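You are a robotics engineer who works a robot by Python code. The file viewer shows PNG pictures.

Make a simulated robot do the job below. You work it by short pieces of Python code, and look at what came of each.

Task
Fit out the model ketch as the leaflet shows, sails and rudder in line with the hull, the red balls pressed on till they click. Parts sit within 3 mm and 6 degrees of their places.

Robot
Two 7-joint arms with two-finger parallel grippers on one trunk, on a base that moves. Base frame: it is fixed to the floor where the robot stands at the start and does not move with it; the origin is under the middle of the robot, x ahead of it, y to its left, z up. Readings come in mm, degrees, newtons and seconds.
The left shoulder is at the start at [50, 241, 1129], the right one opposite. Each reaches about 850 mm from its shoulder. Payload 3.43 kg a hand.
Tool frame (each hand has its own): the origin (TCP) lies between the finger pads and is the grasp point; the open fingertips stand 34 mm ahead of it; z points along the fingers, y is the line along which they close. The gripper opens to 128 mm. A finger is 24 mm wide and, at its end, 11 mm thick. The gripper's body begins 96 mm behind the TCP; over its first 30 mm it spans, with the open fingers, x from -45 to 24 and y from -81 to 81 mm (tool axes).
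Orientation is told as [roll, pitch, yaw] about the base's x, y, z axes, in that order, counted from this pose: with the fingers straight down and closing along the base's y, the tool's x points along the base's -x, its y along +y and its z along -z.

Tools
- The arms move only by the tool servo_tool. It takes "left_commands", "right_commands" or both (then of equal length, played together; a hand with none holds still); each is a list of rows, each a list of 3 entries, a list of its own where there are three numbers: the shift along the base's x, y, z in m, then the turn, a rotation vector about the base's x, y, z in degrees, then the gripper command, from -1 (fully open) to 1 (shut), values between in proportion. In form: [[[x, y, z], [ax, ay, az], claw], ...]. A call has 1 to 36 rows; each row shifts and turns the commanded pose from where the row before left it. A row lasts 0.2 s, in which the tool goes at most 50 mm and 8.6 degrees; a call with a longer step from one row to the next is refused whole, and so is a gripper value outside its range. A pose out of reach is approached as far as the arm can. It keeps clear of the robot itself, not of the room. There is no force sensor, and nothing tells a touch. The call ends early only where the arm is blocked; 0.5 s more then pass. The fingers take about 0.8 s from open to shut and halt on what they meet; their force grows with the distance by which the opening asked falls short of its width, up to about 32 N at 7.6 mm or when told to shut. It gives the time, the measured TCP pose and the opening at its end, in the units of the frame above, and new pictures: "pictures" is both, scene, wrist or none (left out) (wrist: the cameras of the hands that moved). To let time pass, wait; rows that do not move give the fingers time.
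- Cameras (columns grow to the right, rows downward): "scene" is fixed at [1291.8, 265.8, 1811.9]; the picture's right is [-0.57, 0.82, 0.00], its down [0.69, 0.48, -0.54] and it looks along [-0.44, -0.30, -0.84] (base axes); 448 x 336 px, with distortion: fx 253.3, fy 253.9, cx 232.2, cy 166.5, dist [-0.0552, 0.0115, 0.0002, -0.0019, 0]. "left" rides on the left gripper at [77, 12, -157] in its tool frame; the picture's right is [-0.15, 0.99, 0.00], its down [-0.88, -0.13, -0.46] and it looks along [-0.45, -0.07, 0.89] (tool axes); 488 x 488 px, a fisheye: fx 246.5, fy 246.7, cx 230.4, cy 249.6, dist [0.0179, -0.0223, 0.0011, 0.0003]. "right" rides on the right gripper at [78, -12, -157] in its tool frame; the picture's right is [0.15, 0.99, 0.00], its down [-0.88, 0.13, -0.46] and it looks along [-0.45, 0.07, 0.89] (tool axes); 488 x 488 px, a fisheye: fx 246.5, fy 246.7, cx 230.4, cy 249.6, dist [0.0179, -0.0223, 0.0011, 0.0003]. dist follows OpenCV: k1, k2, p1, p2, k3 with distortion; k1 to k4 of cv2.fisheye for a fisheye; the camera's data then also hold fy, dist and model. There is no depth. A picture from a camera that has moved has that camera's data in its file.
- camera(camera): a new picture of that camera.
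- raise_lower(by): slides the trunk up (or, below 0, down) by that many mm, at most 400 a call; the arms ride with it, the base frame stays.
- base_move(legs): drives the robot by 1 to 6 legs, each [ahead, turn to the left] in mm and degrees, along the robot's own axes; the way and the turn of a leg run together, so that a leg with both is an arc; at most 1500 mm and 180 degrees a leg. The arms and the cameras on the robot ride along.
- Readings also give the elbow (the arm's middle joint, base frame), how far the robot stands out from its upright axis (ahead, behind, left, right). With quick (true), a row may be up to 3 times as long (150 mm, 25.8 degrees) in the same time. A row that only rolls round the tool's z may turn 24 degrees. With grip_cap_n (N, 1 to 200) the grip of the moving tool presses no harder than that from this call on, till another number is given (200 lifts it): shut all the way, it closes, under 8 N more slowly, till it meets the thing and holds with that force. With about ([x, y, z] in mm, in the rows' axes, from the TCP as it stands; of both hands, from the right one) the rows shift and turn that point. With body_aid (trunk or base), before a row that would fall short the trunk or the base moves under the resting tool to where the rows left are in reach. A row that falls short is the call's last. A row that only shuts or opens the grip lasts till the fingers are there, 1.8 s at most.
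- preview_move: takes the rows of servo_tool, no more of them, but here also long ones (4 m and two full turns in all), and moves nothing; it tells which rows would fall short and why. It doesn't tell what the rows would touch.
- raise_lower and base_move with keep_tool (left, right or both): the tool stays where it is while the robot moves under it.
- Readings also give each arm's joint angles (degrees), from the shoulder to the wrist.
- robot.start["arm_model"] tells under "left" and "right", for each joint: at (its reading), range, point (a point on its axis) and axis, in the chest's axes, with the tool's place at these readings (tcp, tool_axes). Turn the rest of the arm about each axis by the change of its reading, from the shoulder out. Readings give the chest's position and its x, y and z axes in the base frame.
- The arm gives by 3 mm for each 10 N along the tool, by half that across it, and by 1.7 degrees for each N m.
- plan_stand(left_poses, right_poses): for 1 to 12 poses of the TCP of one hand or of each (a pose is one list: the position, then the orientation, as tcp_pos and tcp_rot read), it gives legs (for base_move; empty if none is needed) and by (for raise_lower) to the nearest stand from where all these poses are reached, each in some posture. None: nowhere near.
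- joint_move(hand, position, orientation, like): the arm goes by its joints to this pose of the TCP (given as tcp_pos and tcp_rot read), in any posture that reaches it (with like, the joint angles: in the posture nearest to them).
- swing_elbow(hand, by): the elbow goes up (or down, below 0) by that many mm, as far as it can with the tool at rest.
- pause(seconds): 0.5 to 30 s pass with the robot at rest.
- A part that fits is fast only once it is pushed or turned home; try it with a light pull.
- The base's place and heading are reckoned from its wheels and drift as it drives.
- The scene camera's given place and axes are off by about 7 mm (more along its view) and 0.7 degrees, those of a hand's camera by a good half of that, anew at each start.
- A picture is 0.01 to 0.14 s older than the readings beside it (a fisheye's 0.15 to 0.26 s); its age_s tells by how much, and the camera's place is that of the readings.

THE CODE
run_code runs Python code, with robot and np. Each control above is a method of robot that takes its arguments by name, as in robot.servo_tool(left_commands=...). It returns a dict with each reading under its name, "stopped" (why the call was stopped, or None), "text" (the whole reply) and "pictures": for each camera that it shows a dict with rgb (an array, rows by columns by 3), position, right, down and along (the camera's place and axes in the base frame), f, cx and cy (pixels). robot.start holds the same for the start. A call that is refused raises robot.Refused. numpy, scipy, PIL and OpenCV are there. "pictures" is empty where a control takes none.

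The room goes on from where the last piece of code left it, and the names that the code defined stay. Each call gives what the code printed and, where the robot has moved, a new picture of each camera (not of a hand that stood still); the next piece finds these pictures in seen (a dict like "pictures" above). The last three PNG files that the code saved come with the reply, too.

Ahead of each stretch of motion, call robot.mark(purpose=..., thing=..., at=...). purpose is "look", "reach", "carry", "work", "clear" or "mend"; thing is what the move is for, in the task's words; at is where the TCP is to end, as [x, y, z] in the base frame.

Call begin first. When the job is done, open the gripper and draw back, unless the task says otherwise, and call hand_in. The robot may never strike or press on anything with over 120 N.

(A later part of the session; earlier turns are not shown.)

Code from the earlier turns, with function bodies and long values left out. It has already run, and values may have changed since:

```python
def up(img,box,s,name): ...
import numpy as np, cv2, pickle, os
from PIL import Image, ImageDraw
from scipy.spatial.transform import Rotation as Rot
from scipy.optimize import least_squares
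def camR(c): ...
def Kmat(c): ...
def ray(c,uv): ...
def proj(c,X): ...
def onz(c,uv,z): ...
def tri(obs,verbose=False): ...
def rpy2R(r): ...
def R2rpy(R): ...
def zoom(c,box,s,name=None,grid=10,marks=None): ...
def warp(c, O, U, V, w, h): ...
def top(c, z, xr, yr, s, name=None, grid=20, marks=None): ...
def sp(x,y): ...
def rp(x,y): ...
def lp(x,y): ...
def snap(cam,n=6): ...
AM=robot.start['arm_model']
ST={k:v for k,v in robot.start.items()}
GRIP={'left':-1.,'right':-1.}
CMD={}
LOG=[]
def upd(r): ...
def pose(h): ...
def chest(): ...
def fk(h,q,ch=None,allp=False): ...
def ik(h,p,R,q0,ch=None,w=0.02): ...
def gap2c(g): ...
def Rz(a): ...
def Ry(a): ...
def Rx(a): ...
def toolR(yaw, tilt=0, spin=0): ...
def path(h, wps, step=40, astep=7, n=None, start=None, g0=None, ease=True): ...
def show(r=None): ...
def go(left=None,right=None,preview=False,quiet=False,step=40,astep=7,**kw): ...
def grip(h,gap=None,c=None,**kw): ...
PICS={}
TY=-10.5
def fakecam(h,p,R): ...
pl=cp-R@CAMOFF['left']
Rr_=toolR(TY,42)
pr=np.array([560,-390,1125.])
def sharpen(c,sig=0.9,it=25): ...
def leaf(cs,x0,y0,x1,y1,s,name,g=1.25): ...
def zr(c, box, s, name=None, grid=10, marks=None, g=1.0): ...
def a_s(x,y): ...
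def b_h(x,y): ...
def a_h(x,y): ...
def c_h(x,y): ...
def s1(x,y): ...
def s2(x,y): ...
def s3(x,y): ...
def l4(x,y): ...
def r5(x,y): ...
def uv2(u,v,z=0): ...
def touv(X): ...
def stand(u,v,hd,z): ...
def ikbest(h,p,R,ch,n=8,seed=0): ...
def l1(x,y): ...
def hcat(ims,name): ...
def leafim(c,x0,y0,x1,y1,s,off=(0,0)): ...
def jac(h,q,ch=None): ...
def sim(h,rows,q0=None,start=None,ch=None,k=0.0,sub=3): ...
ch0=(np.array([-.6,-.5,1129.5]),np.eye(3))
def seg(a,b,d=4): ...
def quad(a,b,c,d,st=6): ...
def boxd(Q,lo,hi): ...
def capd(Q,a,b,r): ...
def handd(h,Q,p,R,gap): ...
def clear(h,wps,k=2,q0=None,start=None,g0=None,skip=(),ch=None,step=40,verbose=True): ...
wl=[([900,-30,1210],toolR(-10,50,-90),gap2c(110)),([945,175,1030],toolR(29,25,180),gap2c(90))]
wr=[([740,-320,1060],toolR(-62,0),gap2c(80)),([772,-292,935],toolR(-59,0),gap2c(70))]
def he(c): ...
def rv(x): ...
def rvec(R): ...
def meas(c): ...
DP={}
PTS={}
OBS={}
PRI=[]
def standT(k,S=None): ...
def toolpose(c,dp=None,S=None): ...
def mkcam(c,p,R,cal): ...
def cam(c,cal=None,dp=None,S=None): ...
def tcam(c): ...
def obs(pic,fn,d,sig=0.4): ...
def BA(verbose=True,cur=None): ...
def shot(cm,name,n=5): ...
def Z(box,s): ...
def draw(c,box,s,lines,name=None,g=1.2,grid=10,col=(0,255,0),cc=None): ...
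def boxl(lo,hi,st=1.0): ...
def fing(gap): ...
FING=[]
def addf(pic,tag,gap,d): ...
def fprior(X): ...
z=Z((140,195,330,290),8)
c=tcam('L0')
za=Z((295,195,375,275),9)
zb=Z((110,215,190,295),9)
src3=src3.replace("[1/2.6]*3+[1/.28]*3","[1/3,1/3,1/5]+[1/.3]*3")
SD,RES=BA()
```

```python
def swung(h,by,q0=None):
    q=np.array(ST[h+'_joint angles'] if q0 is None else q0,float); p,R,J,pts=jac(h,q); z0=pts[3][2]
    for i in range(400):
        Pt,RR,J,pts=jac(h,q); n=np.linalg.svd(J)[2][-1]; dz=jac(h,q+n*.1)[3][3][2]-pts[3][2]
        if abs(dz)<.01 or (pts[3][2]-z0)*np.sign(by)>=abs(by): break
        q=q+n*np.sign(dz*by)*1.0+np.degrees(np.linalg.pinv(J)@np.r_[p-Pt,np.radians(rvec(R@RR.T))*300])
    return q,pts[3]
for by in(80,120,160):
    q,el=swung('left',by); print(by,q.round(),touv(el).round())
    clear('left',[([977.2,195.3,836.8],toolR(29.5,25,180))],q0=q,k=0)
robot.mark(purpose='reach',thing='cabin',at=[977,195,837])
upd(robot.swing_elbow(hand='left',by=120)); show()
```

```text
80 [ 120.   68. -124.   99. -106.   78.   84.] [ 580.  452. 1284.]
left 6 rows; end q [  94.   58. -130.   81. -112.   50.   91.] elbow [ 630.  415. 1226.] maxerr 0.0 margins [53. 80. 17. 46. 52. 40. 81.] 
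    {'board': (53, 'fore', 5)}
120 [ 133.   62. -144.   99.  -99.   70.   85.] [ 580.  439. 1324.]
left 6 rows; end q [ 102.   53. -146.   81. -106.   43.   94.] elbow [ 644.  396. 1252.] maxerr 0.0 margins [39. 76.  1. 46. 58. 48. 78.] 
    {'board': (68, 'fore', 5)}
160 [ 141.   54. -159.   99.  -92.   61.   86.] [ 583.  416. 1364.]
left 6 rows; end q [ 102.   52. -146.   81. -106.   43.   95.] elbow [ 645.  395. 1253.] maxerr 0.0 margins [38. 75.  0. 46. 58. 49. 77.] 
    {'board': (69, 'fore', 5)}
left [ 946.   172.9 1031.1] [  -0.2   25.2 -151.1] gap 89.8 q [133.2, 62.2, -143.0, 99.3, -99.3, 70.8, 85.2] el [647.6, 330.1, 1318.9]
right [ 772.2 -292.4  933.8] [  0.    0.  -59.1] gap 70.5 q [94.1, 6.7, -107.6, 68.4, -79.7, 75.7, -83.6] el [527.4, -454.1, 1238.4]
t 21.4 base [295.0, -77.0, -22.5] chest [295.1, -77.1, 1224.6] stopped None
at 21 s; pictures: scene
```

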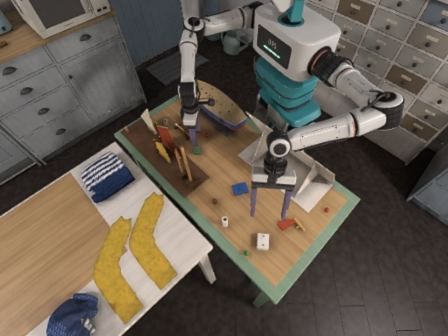

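```python
EST={}
def here(h): return EST[h] if h in EST else pose(h)
def go(left=None,right=None,preview=False,quiet=False,step=40,astep=7,**kw):
    rs={};ends={}
    for h,w in(('left',left),('right',right)):
        if w is not None: rs[h],ends[h]=path(h,w,step,astep,start=here(h))
    N=max(len(v) for v in rs.values())
    for h,w in(('left',left),('right',right)):
        if w is not None and len(rs[h])<N: rs[h],ends[h]=path(h,w,step,astep,n=N,start=here(h))
    if preview:
        r=robot.preview_move(**{h+'_commands':v[:36] for h,v in rs.items()}); print(N,'rows:',r['text']); return 'short' not in r['text']
    for i in range(0,N,36):
        r=upd(robot.servo_tool(**{h+'_commands':v[i:i+36] for h,v in rs.items()},**kw))
        if r['stopped']: print('STOPPED',r['stopped']); break
    for h in rs:
        GRIP[h]=ends[h][2]; CMD[h]=ends[h][:2]; EST[h]=CMD[h]
        p,R=pose(h); LOG.append((h,ST['time_s'],CMD[h],(p,R),ST[h+'_joint angles'],chest()))
        if r['stopped'] or np.linalg.norm(p-ends[h][0])>4: EST.pop(h)
        print(h,'rows',N,'at',p,'err',np.round(p-ends[h][0],1),np.round(rvec(R@ends[h][1].T),1),'gap',ST[h+'_finger_gap'],'q',np.round(ST[h+'_joint angles']),'el',touv(ST[h+'_elbow']).round())
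    print('t',ST['time_s'],'chest',ST['chest position'])
    return r
EST['right']=toolpose(PICS['r5']); EST['left']=toolpose(PICS['l5'])
Rh=toolR(-59.5); Rc=toolR(29.5,25,180); pc=np.array([977.2,195.3,836.8])
robot.mark(purpose='reach',thing='hatch (right hand) and cabin (left hand)',at=[781,-293,836])
go(right=[([781.1,-293.3,890],Rh,gap2c(62)),([781.1,-293.3,836],Rh,None,20)],left=[(pc-Rc[:,2]*55,Rc,gap2c(70))])
shot('right','r6',6); shot('left','l6',10)
zr(PICS['r6'],(150,150,330,300),8,'a.png',g=1.3); zr(sharpen(PICS['l6'],.9,10),(150,130,330,300),7,'b.png')
```

```text
left rows 5 at [958.3 184.7 888.4] err [1.3 0.8 1.8] [-0.2  0.1 -0. ] gap 70.1 q [  95.   65. -120.   91. -116.   61.   90.] el [ 604.  441. 1232.]
right rows 5 at [ 779.  -293.7  837. ] err [-2.1 -0.4  1. ] [ 0.2 -0.3  0.4] gap 61.4 q [  83.    2. -112.   58.  -84.   68.  -88.] el [ 606. -328. 1186.]
t 23.5 chest [295.0, -76.4, 1229.5]
at 24 s; pictures: scene, right, left, a.png, b.png
```

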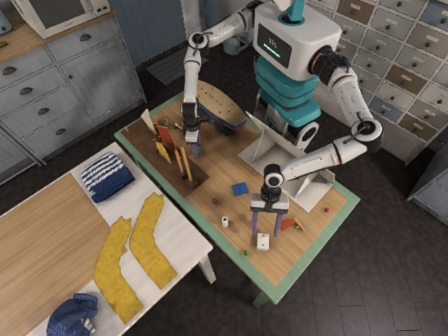

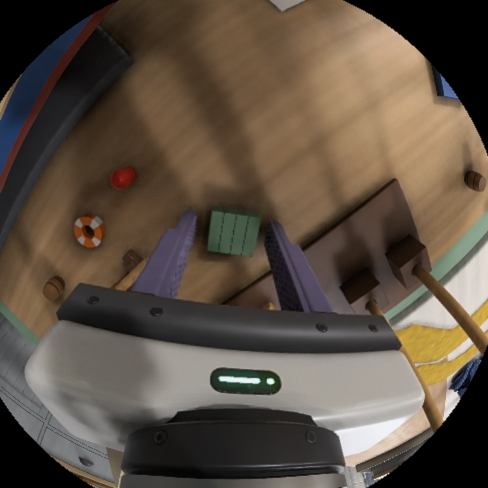

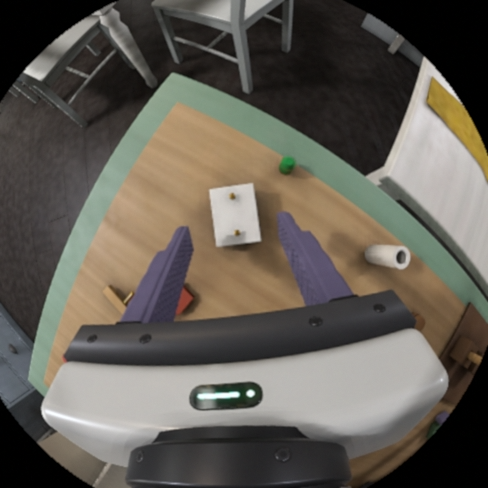

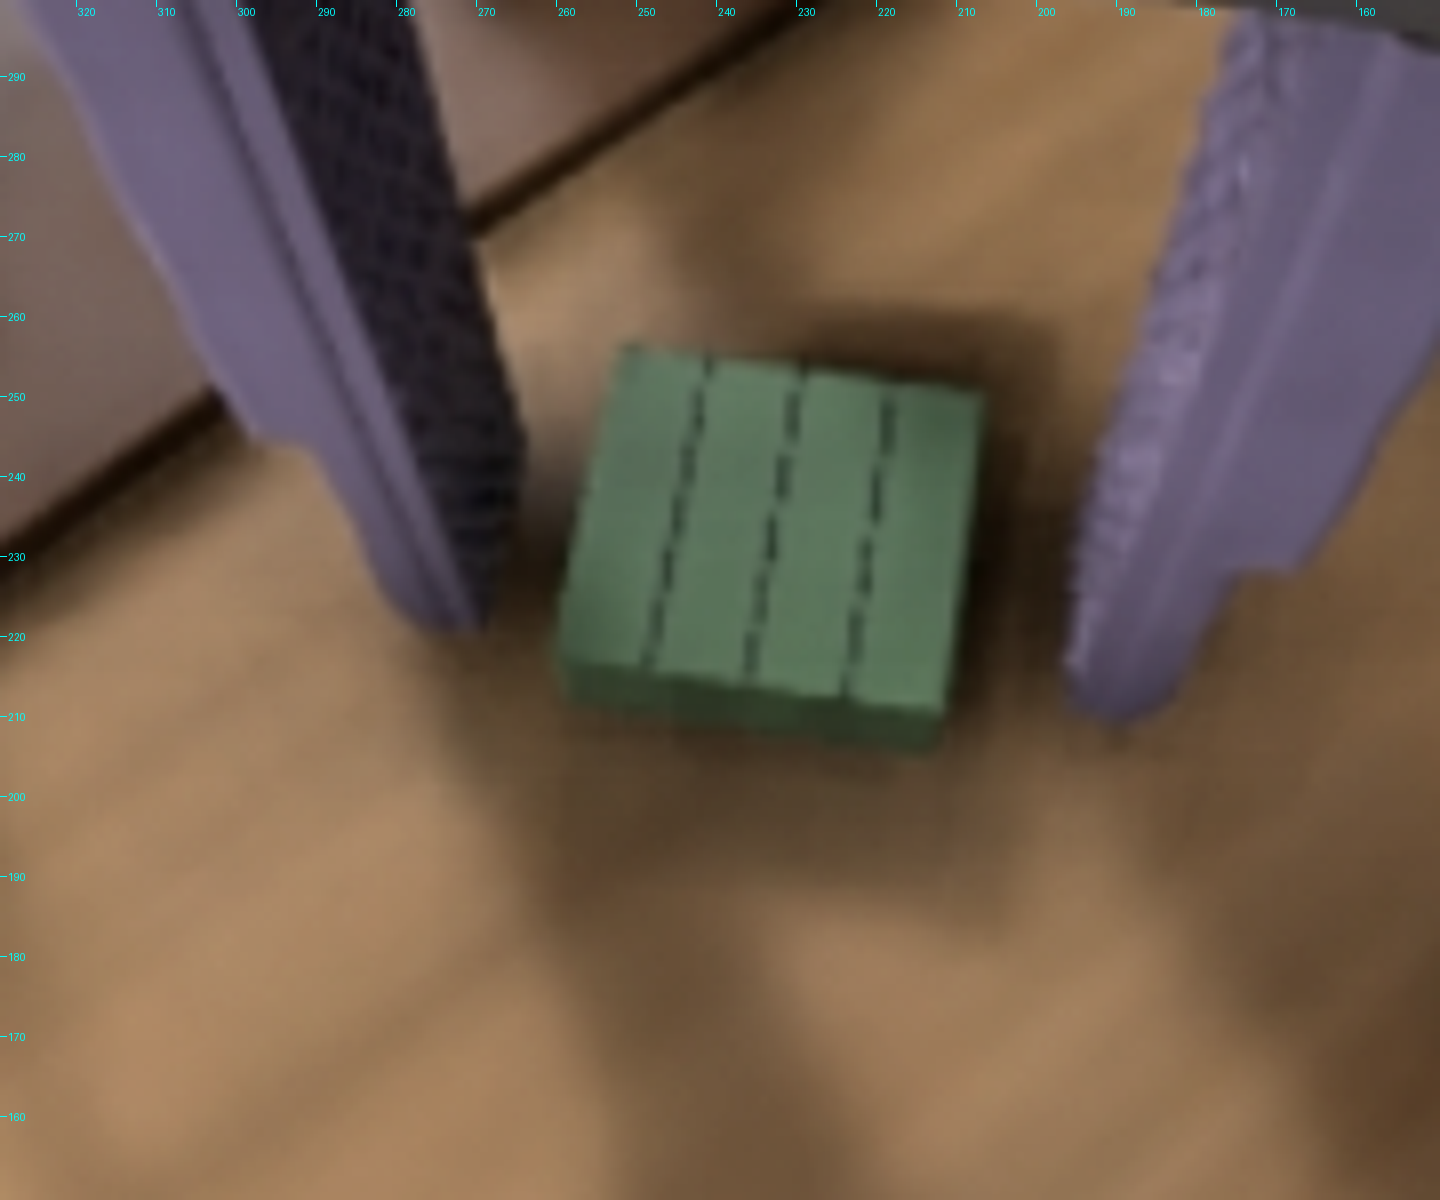

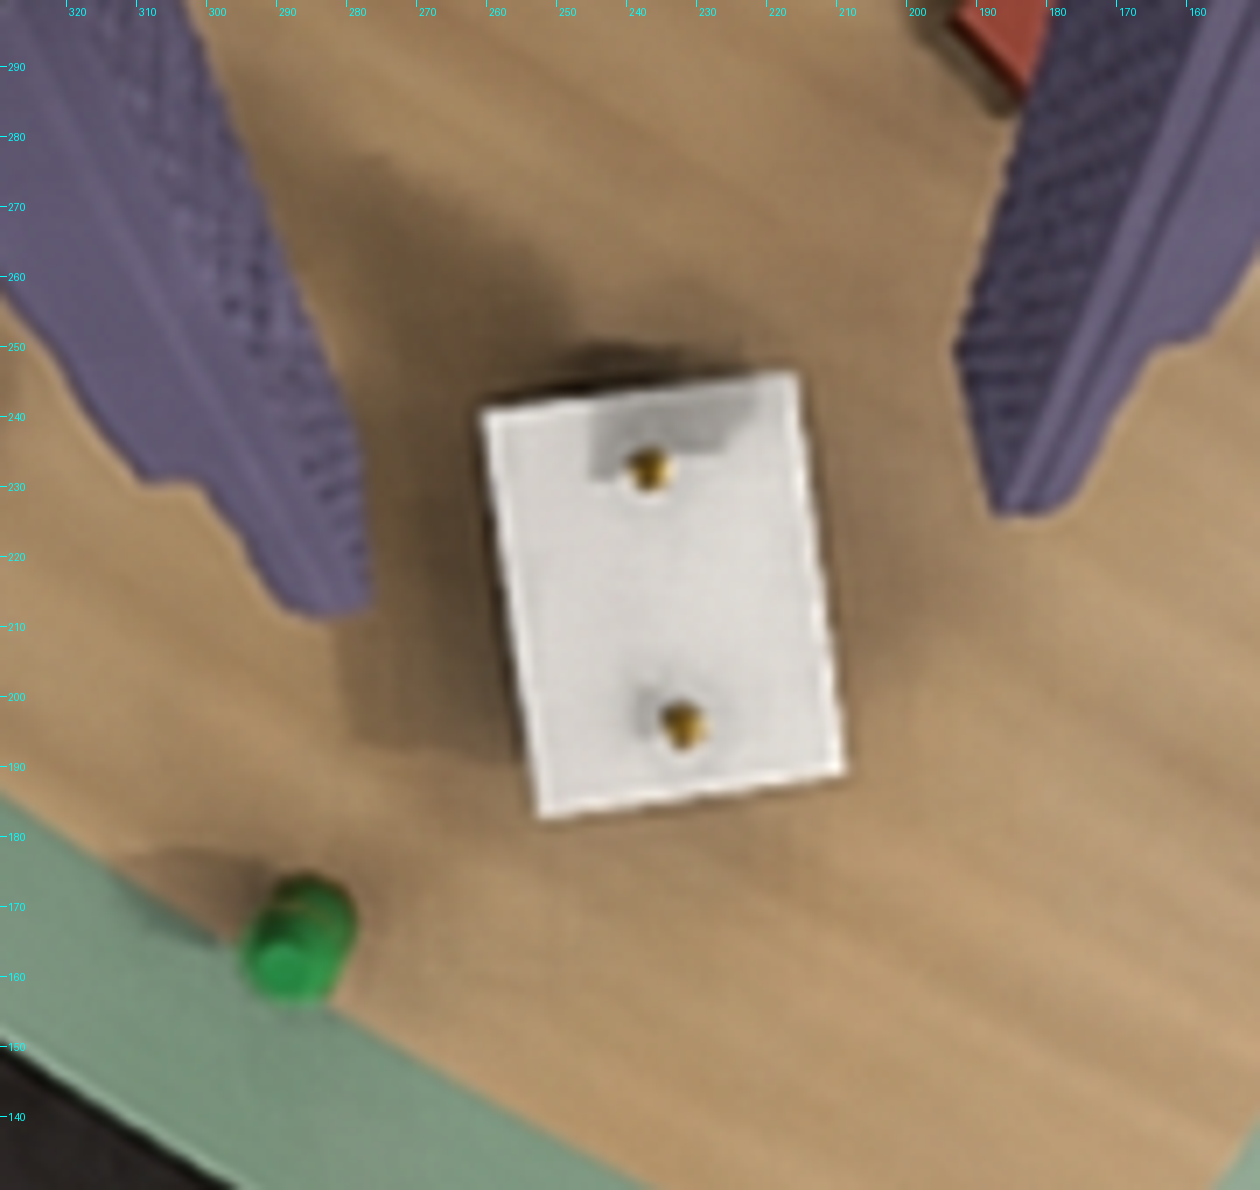

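```python
src4=r'''
from scipy.ndimage import map_coordinates
from scipy.spatial import ConvexHull
def samp(img,uv):
    uv=np.asarray(uv); return np.stack([map_coordinates(img[...,k].astype(float),[uv[...,1],uv[...,0]],order=1,mode='nearest') for k in range(3)],-1)
def outline(c,V,n=None,trim=0.0):
    # samples on the convex outline of points V: (i,j,t) on hull edges
    uv=proj(c,V); h=ConvexHull(uv).vertices; out=[]
    L=[np.linalg.norm(uv[h[(k+1)%len(h)]]-uv[h[k]]) for k in range(len(h))]; cum=np.r_[0,np.cumsum(L)]
    for s in np.arange(.3,cum[-1],max(.8,cum[-1]/160)):
        k=np.searchsorted(cum,s)-1; t=(s-cum[k])/L[k]
        if L[k]>8 and min(t,1-t)*L[k]<trim: continue
        out.append((h[k],h[(k+1)%len(h)],t))
    return np.array([o[0] for o in out]),np.array([o[1] for o in out]),np.array([o[2] for o in out])[:,None]
def edges(c,V,rad=3.,minc=14,trim=2.0,keep=None,inw=None):
    i,j,t=outline(c,V,trim=trim); X=V[i]*(1-t)+V[j]*t; u=proj(c,X); d=proj(c,X+(V[j]-V[i])*.01)-u; d/=np.linalg.norm(d,axis=1)[:,None]+1e-12
    n=np.c_[d[:,1],-d[:,0]]; s=np.arange(-(inw or rad),rad+.01,.25)
    C=samp(c['rgb'],u[:,None]+n[:,None]*s[None,:,None]); G=np.linalg.norm(C[:,4:]-C[:,:-4],axis=2); sm=s[2:-2]
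    k=(G*np.exp(-(sm/(rad*1.3))**2)).argmax(1); off=np.zeros(len(u)); ok=np.ones(len(u),bool)
    for a in range(len(u)):
        w=np.where(np.abs(sm-sm[k[a]])<=1.01,np.maximum(G[a]-.5*G[a,k[a]],0),0); off[a]=(w*sm).sum()/(w.sum()+1e-9); ok[a]=G[a,k[a]]>minc/2 and 0<k[a]<len(sm)-1
    if keep is not None: ok&=keep(X,u,C)
    return i[ok],j[ok],t[ok],(u+n*off[:,None])[ok],n[ok]
def nofinger(X,u,C):
    o=C[:,-2]; m=C[:,len(C[0])//2]
    pur=lambda o:(o[:,2]>o[:,1]*1.06)&(o[:,0]>o[:,1]*.98)&(o[:,2]>o[:,0]*.97)
    return ~(pur(o)|pur(m))
def fit(cams,model,x0,sig=None,rad=3.,its=5,keep=None,minc=14,trim=2.,extra=None,inw=None):
    x=np.array(x0,float); x0=x.copy(); sig=np.array(sig if sig is not None else [100]*len(x),float)
    for it in range(its):
        V=model(x); multi=isinstance(V,list); Vs=V if multi else [V]
        E=[(c,m,edges(c,Vs[m],rad if it<2 else min(rad,2.),minc,trim,keep,inw)) for c in cams for m in range(len(Vs))]
        def f(x):
            V=model(x); Vs=V if multi else [V]
            return np.concatenate([((proj(c,Vs[m][i]*(1-t)+Vs[m][j]*t)-u)*n).sum(1) for c,m,(i,j,t,u,n) in E if len(i)])
        for rep in range(3):
            w=1/np.sqrt(1+(f(x)/(1.5 if it==0 else .4))**2)
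            r=least_squares(lambda y:np.r_[f(y)*w/.5,(y-x0)/sig,extra(y) if extra else []],x); x=r.x
    res=f(x); sd=np.sqrt(np.diag(np.linalg.inv(r.jac.T@r.jac)))
    return x,dict(n=len(res),mad=round(float(np.median(np.abs(res))),2),sd=sd.round(2),E=E)
def circ(r,z=0,n=32): a=np.arange(n)*2*np.pi/n; return np.c_[r*np.cos(a),r*np.sin(a),np.full(n,z*1.)]
def lathe(prof): return np.vstack([circ(r,z) for r,z in prof])
def rect(a,b,z=0): return np.array([[a/2,b/2,z],[-a/2,b/2,z],[-a/2,-b/2,z],[a/2,-b/2,z]],float)
def outl(c,V):
    i,j,t=outline(c,V); return V[i]*(1-t)+V[j]*t
def view(c,Vs,s=None,name=None,pad=12,g=1.25,sharp=True,size=520,extra=()):
    Vs=Vs if isinstance(Vs,list) else [Vs]; uv=np.vstack([proj(c,V) for V in Vs]); lo=np.floor(uv.min(0)-pad); hi=np.ceil(uv.max(0)+pad)
    s=s or min(14,size/max(hi-lo)); d=sharpen(c,.9,8) if sharp and c['cam']=='left' else c
    return draw(d,(lo[0],lo[1],hi[0],hi[1]),s,[outl(c,V)[::2] for V in Vs]+list(extra),name,g=g,cc=c)
def blob(c,uv,rad,kind):
    uv=np.array(uv,float)
    for it in range(3):
        g=np.arange(-rad-2,rad+2.01,.5); X,Y=np.meshgrid(g,g); r=np.hypot(X,Y); C=samp(c['rgb'],np.stack([X+uv[0],Y+uv[1]],-1))+3
        if kind=='hole': f=-C.sum(-1)
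        elif kind=='pin': f=-(C[...,2]/(C[...,0]+C[...,1]))
        elif kind=='red': f=C[...,0]/C.sum(-1)
        elif kind=='green': f=C[...,1]/C.sum(-1)
        ring=(r>rad)&(r<=rad+2); bg=np.median(f[ring]); fg=np.percentile(f[r<rad],92)
        a=np.clip(((f-bg)/(fg-bg+1e-9)-.25)/.4,0,1)*(r<=rad)
        if a.sum()<1: return None,0,0
        uv=uv+[(a*X).sum()/a.sum(),(a*Y).sum()/a.sum()]
    return uv,a.sum()*.25,np.std(f[ring])/abs(fg-bg)
PINS=['barP','barS','cabA','cabF','hatA','hatF','lanP','lanS','jibA','jibF']; HOLES={'hmain':6.5,'hmiz':5.7,'hrud':3.8}
def autodeck(name,names,tol=3.,show=None):
    c=cam(name); out={}; ims=[]
    for k in names:
        X=PTS[k]; u=proj(c,X)
        if not(6<u[0]<481 and 6<u[1]<310) or np.hypot(u[0]-230,u[1]-250)>272: continue
        sc=246/np.linalg.norm(X-c['position']); hole=k in HOLES; rad=(HOLES[k]+1.5 if hole else 6.)*sc+1.2
        v,A,q=blob(c,u,rad,'hole' if hole else 'pin')
        good=v is not None and np.linalg.norm(v-u)<tol and q<.16
        if good: OBS[(name,k)]=(v,.25 if c['cam']=='right' else .3)
        else: OBS.pop((name,k),None)
        out[k]=(np.round(v-u,1).tolist() if good else None)
        if show and v is not None:
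            im=zr(c,(u[0]-10,u[1]-10,u[0]+10,u[1]+10),6,None,0,[v] if good else None); ImageDraw.Draw(im).text((2,2),k,fill=(0,0,255)); ims.append(im)
    if show and ims: hcat(ims,show)
    return out
def vcat(ims,name):
    ims=[Image.open(i) if isinstance(i,str) else i for i in ims]
    o=Image.new('RGB',(max(i.width for i in ims),sum(i.height for i in ims))); y=0
    for i in ims: o.paste(i,(0,y)); y+=i.height
    o.save(name)
def polyobs(pic,names,sig=.25,**kw):
    c=cam(pic); V=np.array([PTS[k] for k in names]); m=V.mean(0); v=ray(c,proj(c,m)); a=np.cross(v,[0.3,0.9,0.1]); a/=np.linalg.norm(a); b=np.cross(v,a)
    M=lambda x:V+x[:len(V),None]*a+x[len(V):,None]*b
    x,i=fit([c],lambda x:V+x[0]*a+x[1]*b,[0,0],rad=4,**kw)
    x,i=fit([c],M,np.r_[[x[0]]*len(V),[x[1]]*len(V)],[2]*(2*len(V)),**kw)
    for k,u in zip(names,proj(c,M(x))): OBS[(pic,k)]=(u,sig)
    return view(c,M(x),size=260,pad=5)
'''
open('fit.py','w').write(src4); exec(src4)
for k,n in enumerate(['hull1','hull2','r4','r5']): print(n,autodeck(n,PINS+list(HOLES),show='t%d.png'%k))
vcat(['t0.png','t1.png','t2.png','t3.png'],'a.png')
ims=[polyobs(n,['hat1','hat2','hat3','hat4']) for n in('hull1','hull2','r4','r5','r6')]; hcat(ims,'t0.png')
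ims=[polyobs(n,['cab1','cab2','cab3','cab4']) for n in('l5','l6')]+[polyobs(n,['roof1','roof2','roof3','roof4']) for n in('hull2','r4','r5')]; hcat(ims,'t1.png')
vcat(['t0.png','t1.png'],'b.png')
zr(PICS['r6'],(20,30,488,310),3,'c.png',g=1.3,grid=20,marks=proj(cam('r6'),np.array([PTS[k] for k in('ringC','red','bar1top','rackC','mainbase','mizbase','bar2top')])))
```

```text
hull1 {'barP': [-0.3, -0.6], 'barS': [-0.5, -0.3], 'cabA': [-0.4, -0.7], 'cabF': [-0.1, -0.6], 'hatA': [-0.3, -0.5], 'hatF': [-0.2, -0.3], 'lanP': [-0.2, -0.5], 'lanS': [-0.3, -0.6], 'jibA': [-0.2, -0.5], 'jibF': [-0.1, -0.7], 'hmain': [0.0, -0.2], 'hmiz': [-0.0, -0.3], 'hrud': [0.1, -0.1]}
hull2 {'barP': [0.8, -1.5], 'barS': [0.6, -1.3], 'cabA': [1.0, -1.6], 'cabF': [1.1, -1.5], 'hatA': [1.0, -1.8], 'hatF': [1.0, -1.4], 'lanP': [0.8, -1.9], 'lanS': [0.9, -1.6], 'jibA': [0.8, -1.7], 'jibF': [0.8, -1.9], 'hmain': [1.0, -1.5], 'hmiz': [1.3, -1.2], 'hrud': [1.1, -0.8]}
r4 {'barP': [-0.1, -0.1], 'barS': [-0.4, -0.0], 'cabA': [0.0, -0.2], 'cabF': [-0.0, -0.4], 'hatA': [-0.4, -0.3], 'hatF': [0.1, -0.2], 'lanP': [-0.2, -0.3], 'lanS': [0.1, -0.1], 'jibA': [-0.1, -0.3], 'jibF': None, 'hmain': [-0.1, -0.3], 'hmiz': [0.1, -0.0], 'hrud': [0.4, -0.1]}
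r5 {'barP': [-0.1, 0.3], 'barS': None, 'cabA': [0.3, 0.1], 'cabF': [0.3, -0.1], 'hmiz': [0.1, -0.2], 'hrud': [-0.1, -0.4]}
at 24 s; pictures: t1.png, b.png, c.png
```

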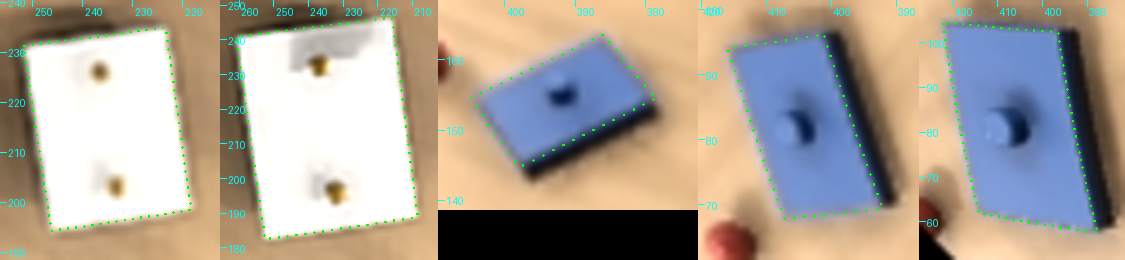

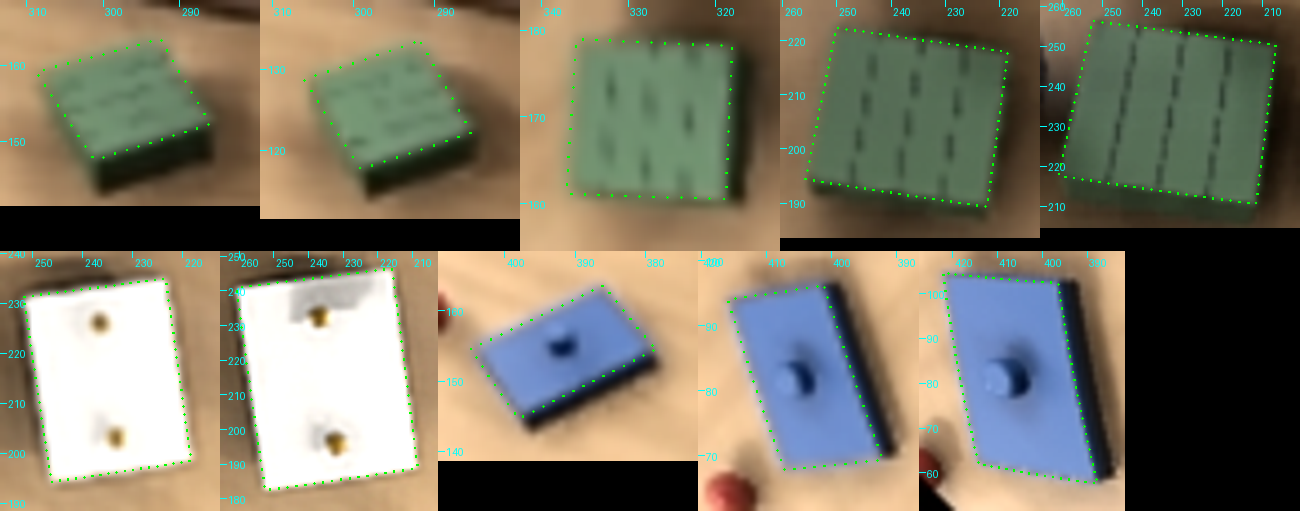

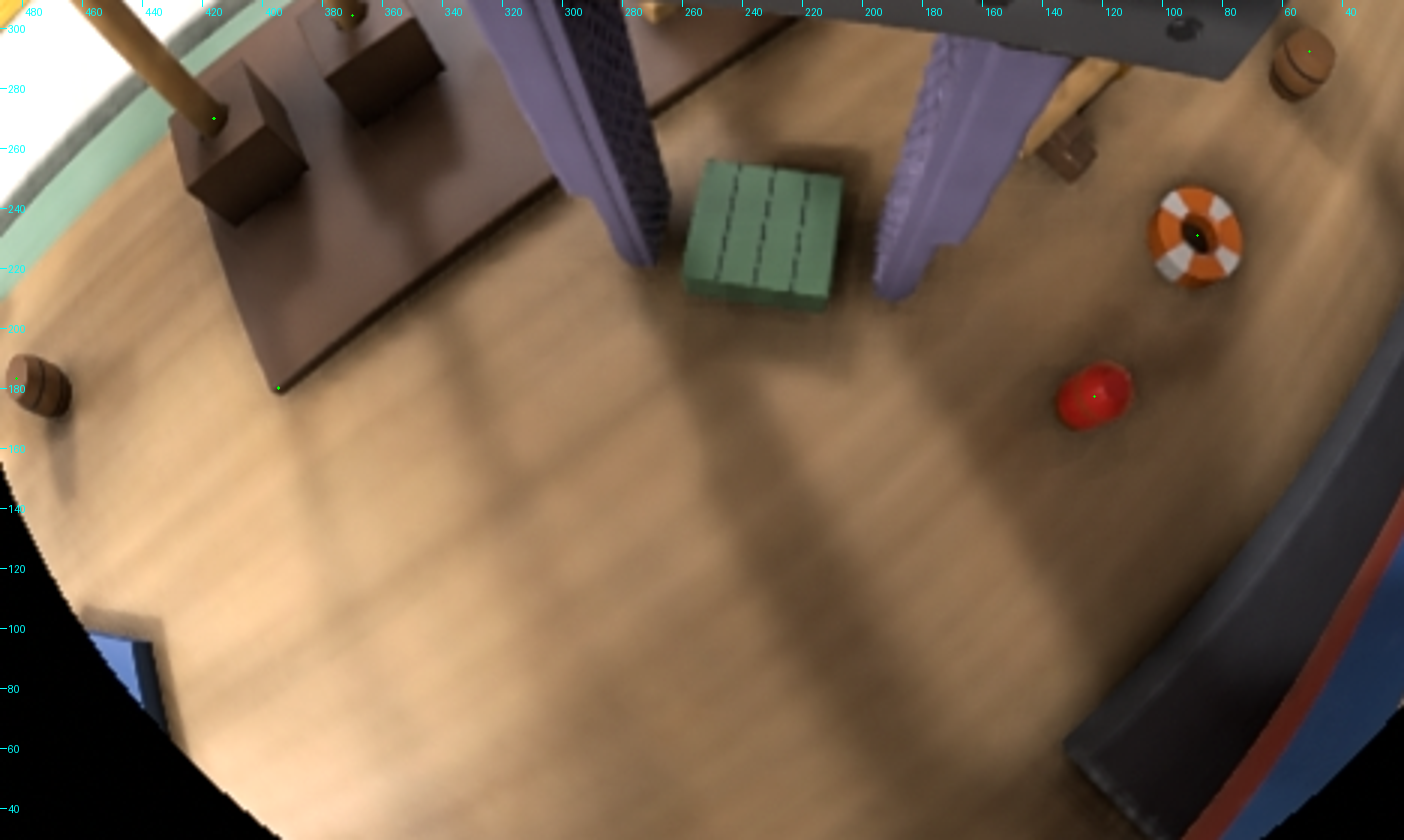

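```python
obs('r6',Z((20,30,488,310),3),{'ringC':(1196,238),'red':(1095,396),'rackC':(277,390),'mainbase':(213,120),'bar1top':(1310,52),'standC':(1063,748)},.5)
obs('r5',Z((0,0,300,290),4.6),{'standC':(608,941)},.5)
z=Z((150,150,330,300),8); addf('r6','r61',61.6,{'+n':z(486,632),'+f':z(528,440),'-n':z(1064,712),'-f':z(1072,515)})
del OBS[('r6','T:r61-f')]; FING.pop()
z=Z((150,130,330,300),7); addf('l6','l70',70.1,{'+n':z(375,612),'+f':z(359,425),'-n':z(993,518),'-f':z(953,349)})
PRI[:]=[([f[0] for f in FING],fprior)]
obs('l6',z,{'cabpin1':(649,468),'cabpin2':(683,724),'green':(298,939)})
zr(sharpen(PICS['l6'],.9,10),(80,50,430,330),3,'a.png',grid=20)
SD,RES=BA()
def dims(ns):
    V=np.array([PTS[k] for k in ns]); d=np.roll(V,-1,0)-V; print('centre',V.mean(0),'sides',np.linalg.norm(d,axis=1),'dirs',np.degrees(np.arctan2(d[:,1],d[:,0])),'z',V[:,2])
dims(['hat1','hat2','hat3','hat4']); dims(['cab1','cab2','cab3','cab4']); dims(['roof1','roof2','roof3','roof4'])
c=cam('r6'); z=Z((150,150,330,300),8)
for k,uv in(('hat1',z(570,700)),('hat4',z(936,757))):
    print([ (zz,(onz(c,uv,zz)-PTS[k])[:2].round(1)) for zz in(794,797,800)])
for k in('r6','l6'): print(k,DP[k],toolpose(PICS[k])[0],PICS[k]['tcp'],PICS[k]['cmd'][0])
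print({k:PTS[k].round(1) for k in('rackC','plateC','woodFL','tabFL','hmain','hmiz','hrud')})
```

```text
rms px 0.35 big {('S0', 'mizbase'): [0.7, -0.9], ('hull1', 'sternP'): [-1.9, 0.0], ('hull1', 'bar1top'): [0.6, -1.2], ('hull1', 'roof3'): [1.4, -0.1], ('hull1', 'woodFL'): [1.2, 1.1], ('l6', 'T:l70+n'): [-1.2, 0.7], ('l6', 'T:l70+f'): [-1.3, -0.2], ('l6', 'T:l70-n'): [2.5, -0.6], ('l6', 'T:l70-f'): [2.6, -0.1]}
left [ 3.95 -1.36 -4.34  0.23  0.15  0.32] [0.81 0.68 0.78 0.16 0.17 0.12]
right [ 2.91 -0.46 -7.88  0.02 -0.11  0.24] [0.49 0.43 0.74 0.09 0.09 0.08]
scene [-4.95  0.22 -3.78 -0.07 -0.25 -0.01] [3.77 3.67 3.49 0.2  0.22 0.11]
stand 0 [-0.77  0.3  -0.11] [0.97 0.64 0.1 ]
centre [ 781.61 -292.76  814.24] sides [36.86 39.88 35.79 39.81] dirs [ -59.32 -150.4   120.59   31.11] z [814.84 813.44 814.43 814.27]
centre [986.87 200.5  824.69] sides [44.82 58.65 44.79 59.47] dirs [ 118.73   29.31  -60.22 -150.66] z [824.58 825.96 824.87 823.34]
centre [837.41  -4.1  807.19] sides [49.78 64.11 50.92 64.93] dirs [-129.28  139.3    51.54  -41.68] z [808.86 808.78 805.97 805.14]
[(794, array([ 1.8, -1.7])), (797, array([ 0.9, -1.2])), (800, array([-0. , -0.6]))]
[(794, array([ 0.5, -1.5])), (797, array([ 0.1, -0.6])), (800, array([-0.3,  0.2]))]
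r6 [-0.08 -0.43 -0.12 -0.   -0.01  0.01] [ 780.2  -293.49  836.29] [ 779.  -293.7  837. ] [ 781.1 -293.3  836. ]
l6 [-0.3  -0.03  0.01  0.    0.01  0.  ] [957.81 185.36 888.2 ] [958.3 184.7 888.4] [956.97 183.85 886.65]
{'rackC': array([ 866.6, -155.5,  802.5]), 'plateC': array([ 689.4, -117.3,  797.1]), 'woodFL': array([1098.1,  323.2,  799.7]), 'tabFL': array([1145.4,  355.7,  794.4]), 'hmain': array([ 514.8, -435.4,  902.6]), 'hmiz': array([ 557.3, -260.6,  901.7]), 'hrud': array([ 574.9, -187.7,  901.9])}
at 24 s; pictures: a.png
```

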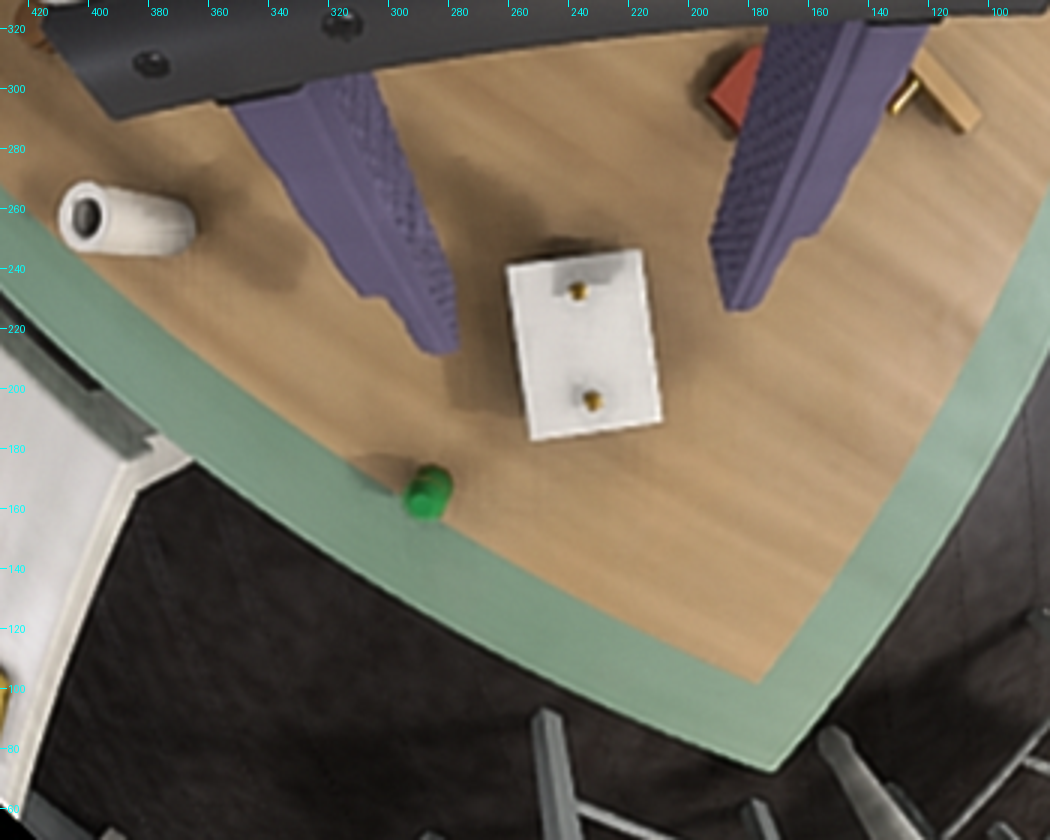

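```python
a=snap('left',3); b=snap('right',3); print(a['age_s'],b['age_s'],a['position'],PICS['l6']['position'],b['position'],PICS['r6']['position'])
upd(robot.pause(seconds=0.5)); show()
shot('left','l6b',10); shot('right','r6b',6)
def shift(a,b,box):
    x0,y0,x1,y1=box; A=cv2.cvtColor(a['rgb'],cv2.COLOR_RGB2GRAY).astype(np.float32); B=cv2.cvtColor(b['rgb'],cv2.COLOR_RGB2GRAY).astype(np.float32)
    W=np.array([[1,0,x0],[0,1,y0]],np.float32); _,W=cv2.findTransformECC(A[y0:y1,x0:x1],B,W,cv2.MOTION_TRANSLATION,(3,100,1e-6),None,3); return (W[:,2]-[x0,y0]).round(2)
for x,nm in((a,'now'),(PICS['l6b'],'after')): print('left',nm,shift(PICS['l6'],x,(200,175,268,250)),shift(PICS['l6'],x,(150,215,200,270)),shift(PICS['l6'],x,(270,205,320,260)))
for x,nm in((b,'now'),(PICS['r6b'],'after')): print('right',nm,shift(PICS['r6'],x,(205,200,262,260)),shift(PICS['r6'],x,(150,200,200,260)),shift(PICS['r6'],x,(262,215,320,260)))
print(PICS['l6b']['position'],PICS['r6b']['position'])
```

```text
0.154 0.189 [ 967.5  178.3 1062.7] [ 967.5  178.3 1062.7] [ 731.4 -232.3  992.5] [ 731.4 -232.3  992.5]
left [958.4 184.7 888.3] [   0.1   24.8 -150.5] gap 70.1 q [95.2, 64.9, -120.5, 91.0, -115.9, 61.3, 90.0] el [674.3, 323.7, 1232.2]
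right [ 779.  -293.7  837. ] [  0.3   0.  -59.1] gap 61.4 q [83.0, 2.2, -111.6, 57.6, -84.0, 67.6, -87.9] el [536.1, -433.3, 1185.6]
t 24.0 base [295.0, -77.0, -22.5] chest [295.0, -76.4, 1229.5] stopped None
left now [-0.   -0.01] [0.   0.03] [-0.02 -0.01]
left after [0.19 1.02] [ 2.91 -0.04] [-3.09  0.7 ]
right now [ 0.01 -0.01] [0.   0.01] [ 0.01 -0.02]
right after [ 0.02 -0.09] [ 0.05 -0.08] [-0.02 -0.04]
[ 967.7  178.2 1062.6] [ 731.5 -232.3  992.5]
at 24 s; pictures: scene
```

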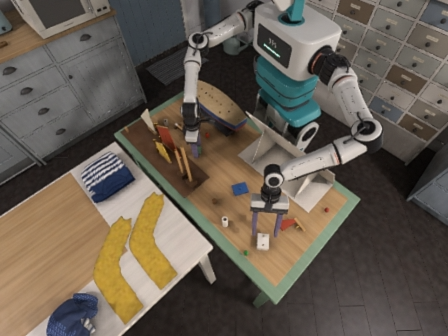

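```python
src3=src3.replace("if k[0]=='d': pw[s]=[1/.5]*3+[1/.07]*3","if k[0]=='d': pw[s]=np.array([1/.5]*3+[1/.07]*3)/PICS[k[1]].get('loose',1)")
exec(src3[src3.index('def BA('):src3.index('CURSTAND=[1]')])
for k in('hull1','hull2','r3','l3','r4','r5','l5','l6'): PICS[k]['loose']=1.8
def dropf(tag):
    for k in list(OBS):
        if k[1].startswith('T:'+tag): del OBS[k]
    FING[:]=[f for f in FING if not f[0].startswith('T:'+tag)]
dropf('r70'); dropf('l90')
for k in list(OBS):
    if k[0]=='l6':
        u,s=OBS.pop(k); 
        d=np.array([.19,1.02]) if not k[1].startswith('T:') else (np.array([2.91,-.04]) if '-' in k[1] else np.array([-3.09,.7]))
        OBS[('l6b',k[1])]=(u+d,s)
z=Z((80,50,430,330),3); obs('l6b',lambda x,y:np.array(z(x,y))+[.2,1.0],{'slvL':(86,217),'woodFL':(762,683),'tabFL':(775,771)},.5)
polyobs('l6b',['cab1','cab2','cab3','cab4'])
PRI[:]=[([f[0] for f in FING],fprior)]
SD,RES=BA(); dims(['hat1','hat2','hat3','hat4']); dims(['cab1','cab2','cab3','cab4'])
print({k:PTS[k].round(1) for k in('rackC','plateC','woodFL','tabFL','hmain','hmiz','hrud','T:r61+n','T:l70+n')})
for k in('r6','l6b'): print(k,DP[k],toolpose(PICS[k])[0])
def settle(): upd(robot.pause(seconds=0.5))
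```

```text
rms px 0.26 big {('hull1', 'sternP'): [-1.9, -0.0], ('hull1', 'bar1top'): [0.6, -1.1], ('hull1', 'roof3'): [1.3, -0.0], ('hull1', 'woodFL'): [1.3, 1.0]}
left [ 3.89 -1.18 -3.76  0.21  0.1   0.38] [0.89 0.76 0.95 0.18 0.19 0.13]
right [ 2.29 -0.35 -7.29  0.06 -0.07  0.23] [0.6  0.52 0.92 0.11 0.12 0.1 ]
scene [-5.31 -0.65 -5.04 -0.03 -0.23  0.05] [3.79 3.7  3.53 0.2  0.22 0.11]
stand 0 [-1.3  -0.05 -0.09] [1.33 0.97 0.14]
centre [ 782.   -293.06  813.55] sides [36.89 39.91 35.83 39.85] dirs [ -59.32 -150.37  120.61   31.11] z [814.11 812.73 813.72 813.62]
centre [986.45 199.84 824.48] sides [44.75 58.57 44.72 59.37] dirs [ 118.62   29.25  -60.36 -150.72] z [824.42 825.75 824.71 823.06]
{'rackC': array([ 866.9, -155.7,  802. ]), 'plateC': array([ 689.6, -117.6,  796.8]), 'woodFL': array([1097. ,  322.7,  799.3]), 'tabFL': array([1144.5,  355. ,  793.6]), 'hmain': array([ 515.1, -435.9,  902. ]), 'hmiz': array([ 557.6, -260.9,  901.3]), 'hrud': array([ 575.1, -187.9,  901.6]), 'T:r61+n': array([11.9, 31. , 34. ]), 'T:l70+n': array([12. , 35.1, 34. ])}
r6 [-0.02 -0.27 -0.05 -0.01 -0.01  0.02] [ 780.26 -293.33  836.36]
l6b [-0.01  0.15  0.01  0.01 -0.01 -0.02] [958.23 185.48 888.1 ]
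at 24 s; pictures: none, as the robot has not moved
```

```python
def sim(h,rows,q0=None,start=None,ch=None,k=None,sub=2):
    q=np.array(ST[h+'_joint angles'] if q0 is None else q0,float); rg=np.array(AM[h]['range']); mid=rg.mean(1); half=(rg[:,1]-rg[:,0])/2
    kk,th,pw=k if isinstance(k,tuple) else KN
    p,R=jac(h,q,ch)[:2] if start is None else start
    out=[]
    for r in rows:
        for s in range(sub):
            p=p+np.array(r[0])*1000/sub; R=Rot.from_rotvec(np.radians(r[1])/sub).as_matrix()@R
            for it in range(3):
                Pt,RR,J,pts=jac(h,q,ch); e=np.r_[p-Pt,Rot.from_matrix(R@RR.T).as_rotvec()*300]
                w=np.ones(7)
                for rep in range(3):
                    Jw=J*w; Ji=w[:,None]*Jw.T@np.linalg.inv(Jw@Jw.T+25*np.eye(6)); dq=np.degrees(Ji@e)
                    if it==0:
                        x=(q-mid)/half; n=np.linalg.svd(J)[2][-1]
                        dq+=n*np.clip(n@(-kk/sub*np.sign(x)*(np.maximum(np.abs(x)-th,0)/(1-th))**pw),-8,8)
                    bad=((q+dq>rg[:,1])|(q+dq<rg[:,0]))&(w>0)
                    if not bad.any(): break
                    w[bad]=0
                q=np.clip(q+dq,rg[:,0],rg[:,1])
        Pt,RR,J,pts=jac(h,q,ch); out.append((q.copy(),pts,Pt,RR,np.linalg.norm(p-Pt)))
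    return out
KN=(10,.6,1)
DATA=[('left',robot.start['left_joint angles'],[(pl,toolR(TY,68))],11,ch0,[105.9,41.8,-102.2,120.2,-149.7,65.2,-92.3]),
('right',robot.start['right_joint angles'],[(pr,Rr_)],11,ch0,[-25.1,121.9,38.3,102.7,-89.9,61.6,-132.0]),
('left',[106.7,41.9,-102.7,120.1,-149.0,64.4,-92.7],wl,30,None,[75.6,69.5,-69.0,99.3,-118.6,93.4,77.4]),
('right',[117.4,41.3,-100.3,105.2,-68.3,92.7,-70.0],wr,30,None,[93.3,6.8,-106.9,68.4,-80.7,76.0,-83.5]),
('left',[133.2,62.2,-143.0,99.3,-99.3,70.8,85.2],[(pc-Rc[:,2]*55,Rc)],5,None,[95.2,64.9,-120.5,91.0,-115.9,61.3,90.0]),
('right',[94.1,6.7,-107.6,68.4,-79.7,75.7,-83.6],[([781.1,-293.3,836],Rh)],5,None,[83.0,2.2,-111.6,57.6,-84.0,67.6,-87.9])]
def evalk(K):
    e=[]
    for h,q0,w,n,ch,q1 in DATA:
        rows,_=path(h,w,n=n,start=jac(h,q0,ch)[:2]); o=sim(h,rows,q0,None,ch,K); e.append(o[-1][1][3][2]-jac(h,q1,ch)[3][3][2])
    return np.array(e).round()
for K in[(0,0,1),(10,0,3),(20,0,5),(10,.6,1),(10,.75,1),(20,.75,1),(30,.75,2),(20,.85,1),(40,.6,2)]: print(K,evalk(K))
KN=(20,.75,1)
clear('left',[(pc,Rc)],start=here('left'));
```

```text
(0, 0, 1) [-51.  -0.   3.   1.  46.  -1.]
(10, 0, 3) [-17.   6.  16. -15.  11.  -9.]
(20, 0, 5) [  2.  -3.  32. -13.  -2. -13.]
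(10, 0.6, 1) [ -1. -10.  38. -11.  10. -14.]
(10, 0.75, 1) [-10.  -7.  25.   7.  13.  -1.]
(20, 0.75, 1) [ 14. -10.  37.  10.  -2.  -1.]
(30, 0.75, 2) [ 10. -11.  25.   4.   3.  -1.]
(20, 0.85, 1) [-7. -8. 10.  1. 11. -1.]
(40, 0.6, 2) [ 22. -14.  46. -12. -15. -17.]
left 3 rows; end q [  84.   61. -115.   80. -117.   55.   87.] elbow [ 618.  427. 1203.] maxerr 0.0 margins [79. 83. 29. 56. 47. 55. 83.] 
    {'board': (39, 'fore', 2)}
at 24 s; pictures: none, as the robot has not moved
```

```python
KN=(20,.83,1)
EST['left']=toolpose(PICS['l6b']); EST['right']=toolpose(PICS['r6'])
Rc=toolR(29.3,25,180); pc=np.array([986.4,199.9,837.5])-Rz(29.3)@[10.1,0,0]
go(left=[(pc,Rc,None,25)],right=[(None,None,gap2c(44)),(here('right')[0]+[0,0,.01],None,gap2c(44))])
upd(robot.servo_tool(left_commands=[[[0,0,0],[0,0,0],1]],right_commands=[[[0,0,0],[0,0,0],1]])); GRIP['left']=GRIP['right']=1.
settle(); show()
shot('right','r7',6); shot('left','l7',10)
hcat([zr(PICS['r7'],(180,180,290,280),6.5,g=1.3),zr(sharpen(PICS['l7'],.9,10),(180,170,290,280),6.5)],'a.png')
```

```text
left rows 4 at [976.6 194.9 837. ] err [-1.  -0.1 -0.5] [-0.1  0.3  0.2] gap 70.1 q [  87.   60. -120.   81. -115.   53.   89.] el [ 622.  422. 1210.]
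right rows 4 at [ 779.1 -293.7  837. ] err [-1.2 -0.4  0.6] [-0.  -0.1 -0. ] gap 44.3 q [  83.    2. -112.   58.  -84.   68.  -88.] el [ 606. -328. 1186.]
t 25.2 chest [295.0, -76.4, 1229.5]
left [977.7 193.4 836.6] [   0.    24.7 -150.5] gap 43.5 q [87.3, 59.8, -120.4, 80.5, -115.4, 53.2, 88.9] el [689.9, 301.3, 1209.3]
right [ 779.1 -293.8  836.9] [  0.3   0.  -59.1] gap 39.5 q [83.0, 2.2, -111.6, 57.6, -84.0, 67.6, -87.9] el [536.1, -433.3, 1185.6]
t 26.9 base [295.0, -77.0, -22.5] chest [295.0, -76.4, 1229.5] stopped None
at 27 s; pictures: scene, right, left, a.png
```

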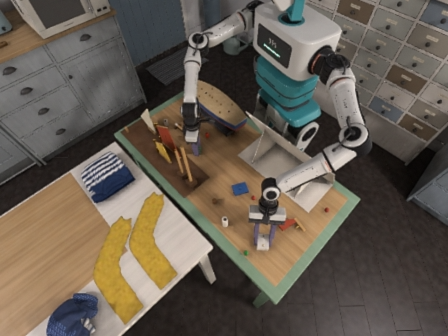

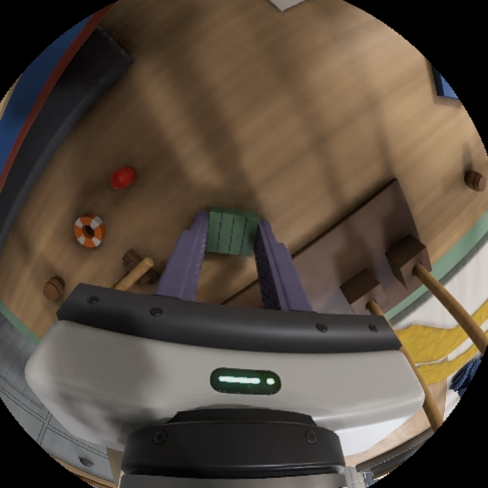

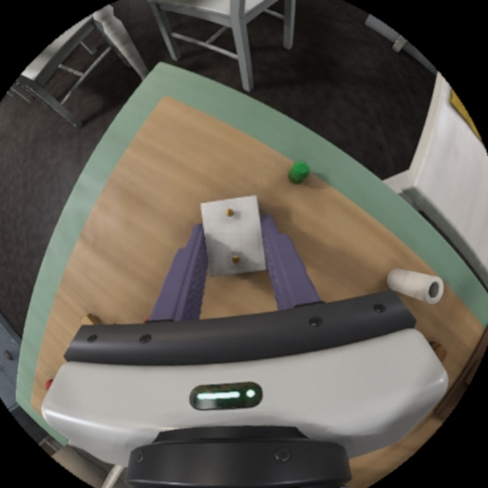

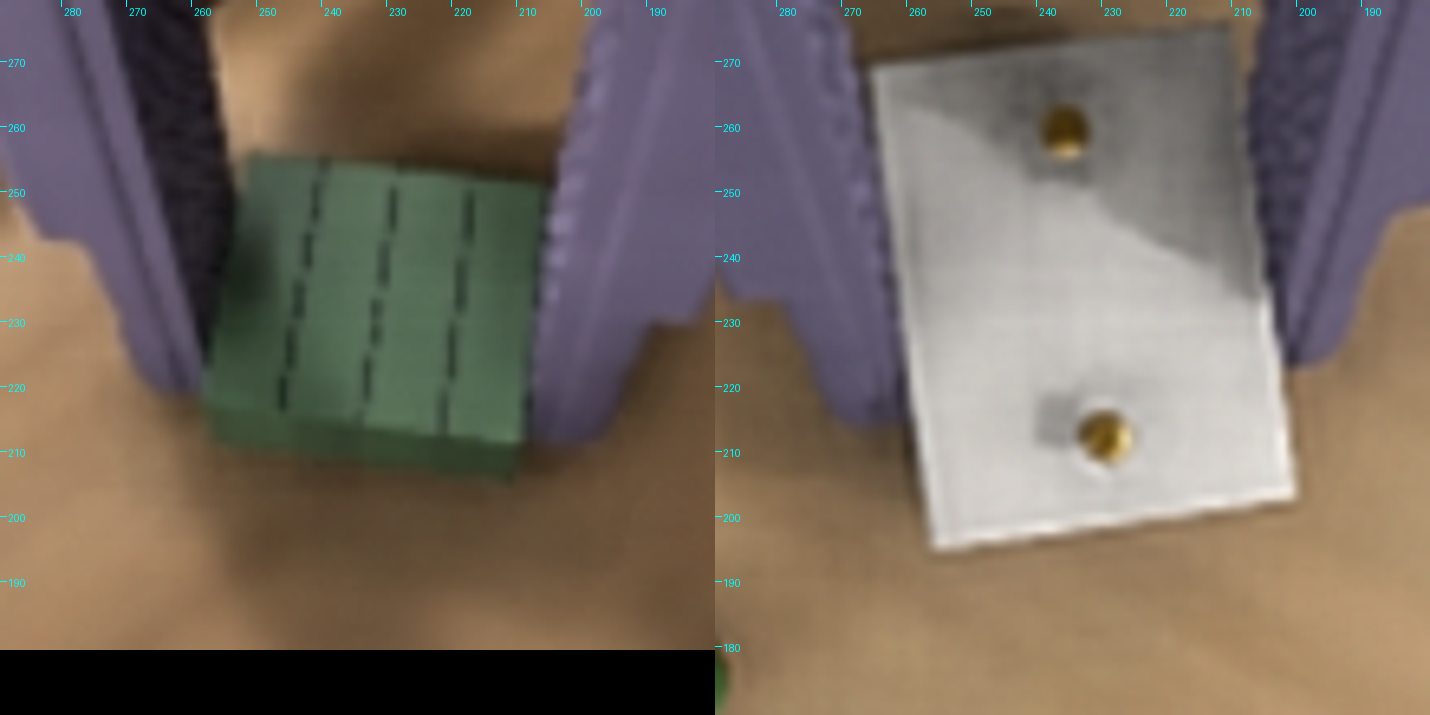

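```python
def place_model(V,R0_):
    return lambda x: V@(R0_@Rz(x[3])).T+x[:3]
c=tcam('r7'); p,R=toolpose(PICS['r6']); Rup=R.T@Rz(-59.4)
t0=R.T@(np.array([780.6,-293.8,813.55])-p)
for sg in([5,5,.01,3],[5,5,5,3]):
    x,i=fit([c],place_model(rect(36,40),Rup),np.r_[t0,0],sg); print(x,i['mad'],i['sd'],i['n'])
a=view(c,place_model(rect(36,40),Rup)(x))
c=tcam('l7'); p,R=toolpose(PICS['l7']); Rup2=R.T@Rz(29.3); t0=R.T@(np.array([986.4,199.9,824.5])-p); print(t0)
for dm in((58,44),(58.6,44.6)):
    x2,i=fit([c],place_model(rect(*dm),Rup2),np.r_[t0,0],[5,5,5,3]); print(x2,i['mad'],i['sd'],i['n'])
hcat([a,view(c,place_model(rect(*dm),Rup2)(x2),g=1)],'a.png')
# hull frame
cl=np.array([PTS[k] for k in('hrud','hmiz','cabA','cabF','hatA','hatF','hmain','jibA','jibF')]); m=cl.mean(0); d=np.linalg.svd((cl-m)[:,:2])[2][0]; d*=np.sign(-d[1])
HY=np.degrees(np.arctan2(d[1],d[0])); print('hull yaw',HY)
for k in PINS+list(HOLES): print(k,(Rz(-HY)@(PTS[k]-PTS['hmain'])).round(1))
```

```text
[-1.13 -0.19 22.81  0.39] 0.24 [0.06 0.07 0.01 0.26] 135
[-0.95 -0.22 22.38  0.4 ] 0.23 [0.2  0.07 0.44 0.26] 135
[ 4.48 -1.35 15.24]
[ 5.45 -0.34 13.78 -0.17] 0.1 [0.11 0.05 0.25 0.15] 149
[ 4.57 -0.48 15.84 -0.24] 0.12 [0.12 0.05 0.25 0.15] 148
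hull yaw -103.63521516681273
barP [-159.5   39.8    4.3]
barS [-159.7  -40.3    3.9]
cabA [-119.5   -0.2    4. ]
cabF [-89.4  -0.2   4.5]
hatA [-51.3  -0.4   5. ]
hatF [-31.5  -0.1   4.6]
lanP [ 0.9 43.   4.8]
lanS [  0.6 -43.3   4.5]
jibA [35.8 -0.2  4.8]
jibF [76.  -0.   4.4]
hmain [0. 0. 0.]
hmiz [-180.1    0.    -0.7]
hrud [-255.2   -0.1   -0.4]
at 27 s; pictures: a.png
```

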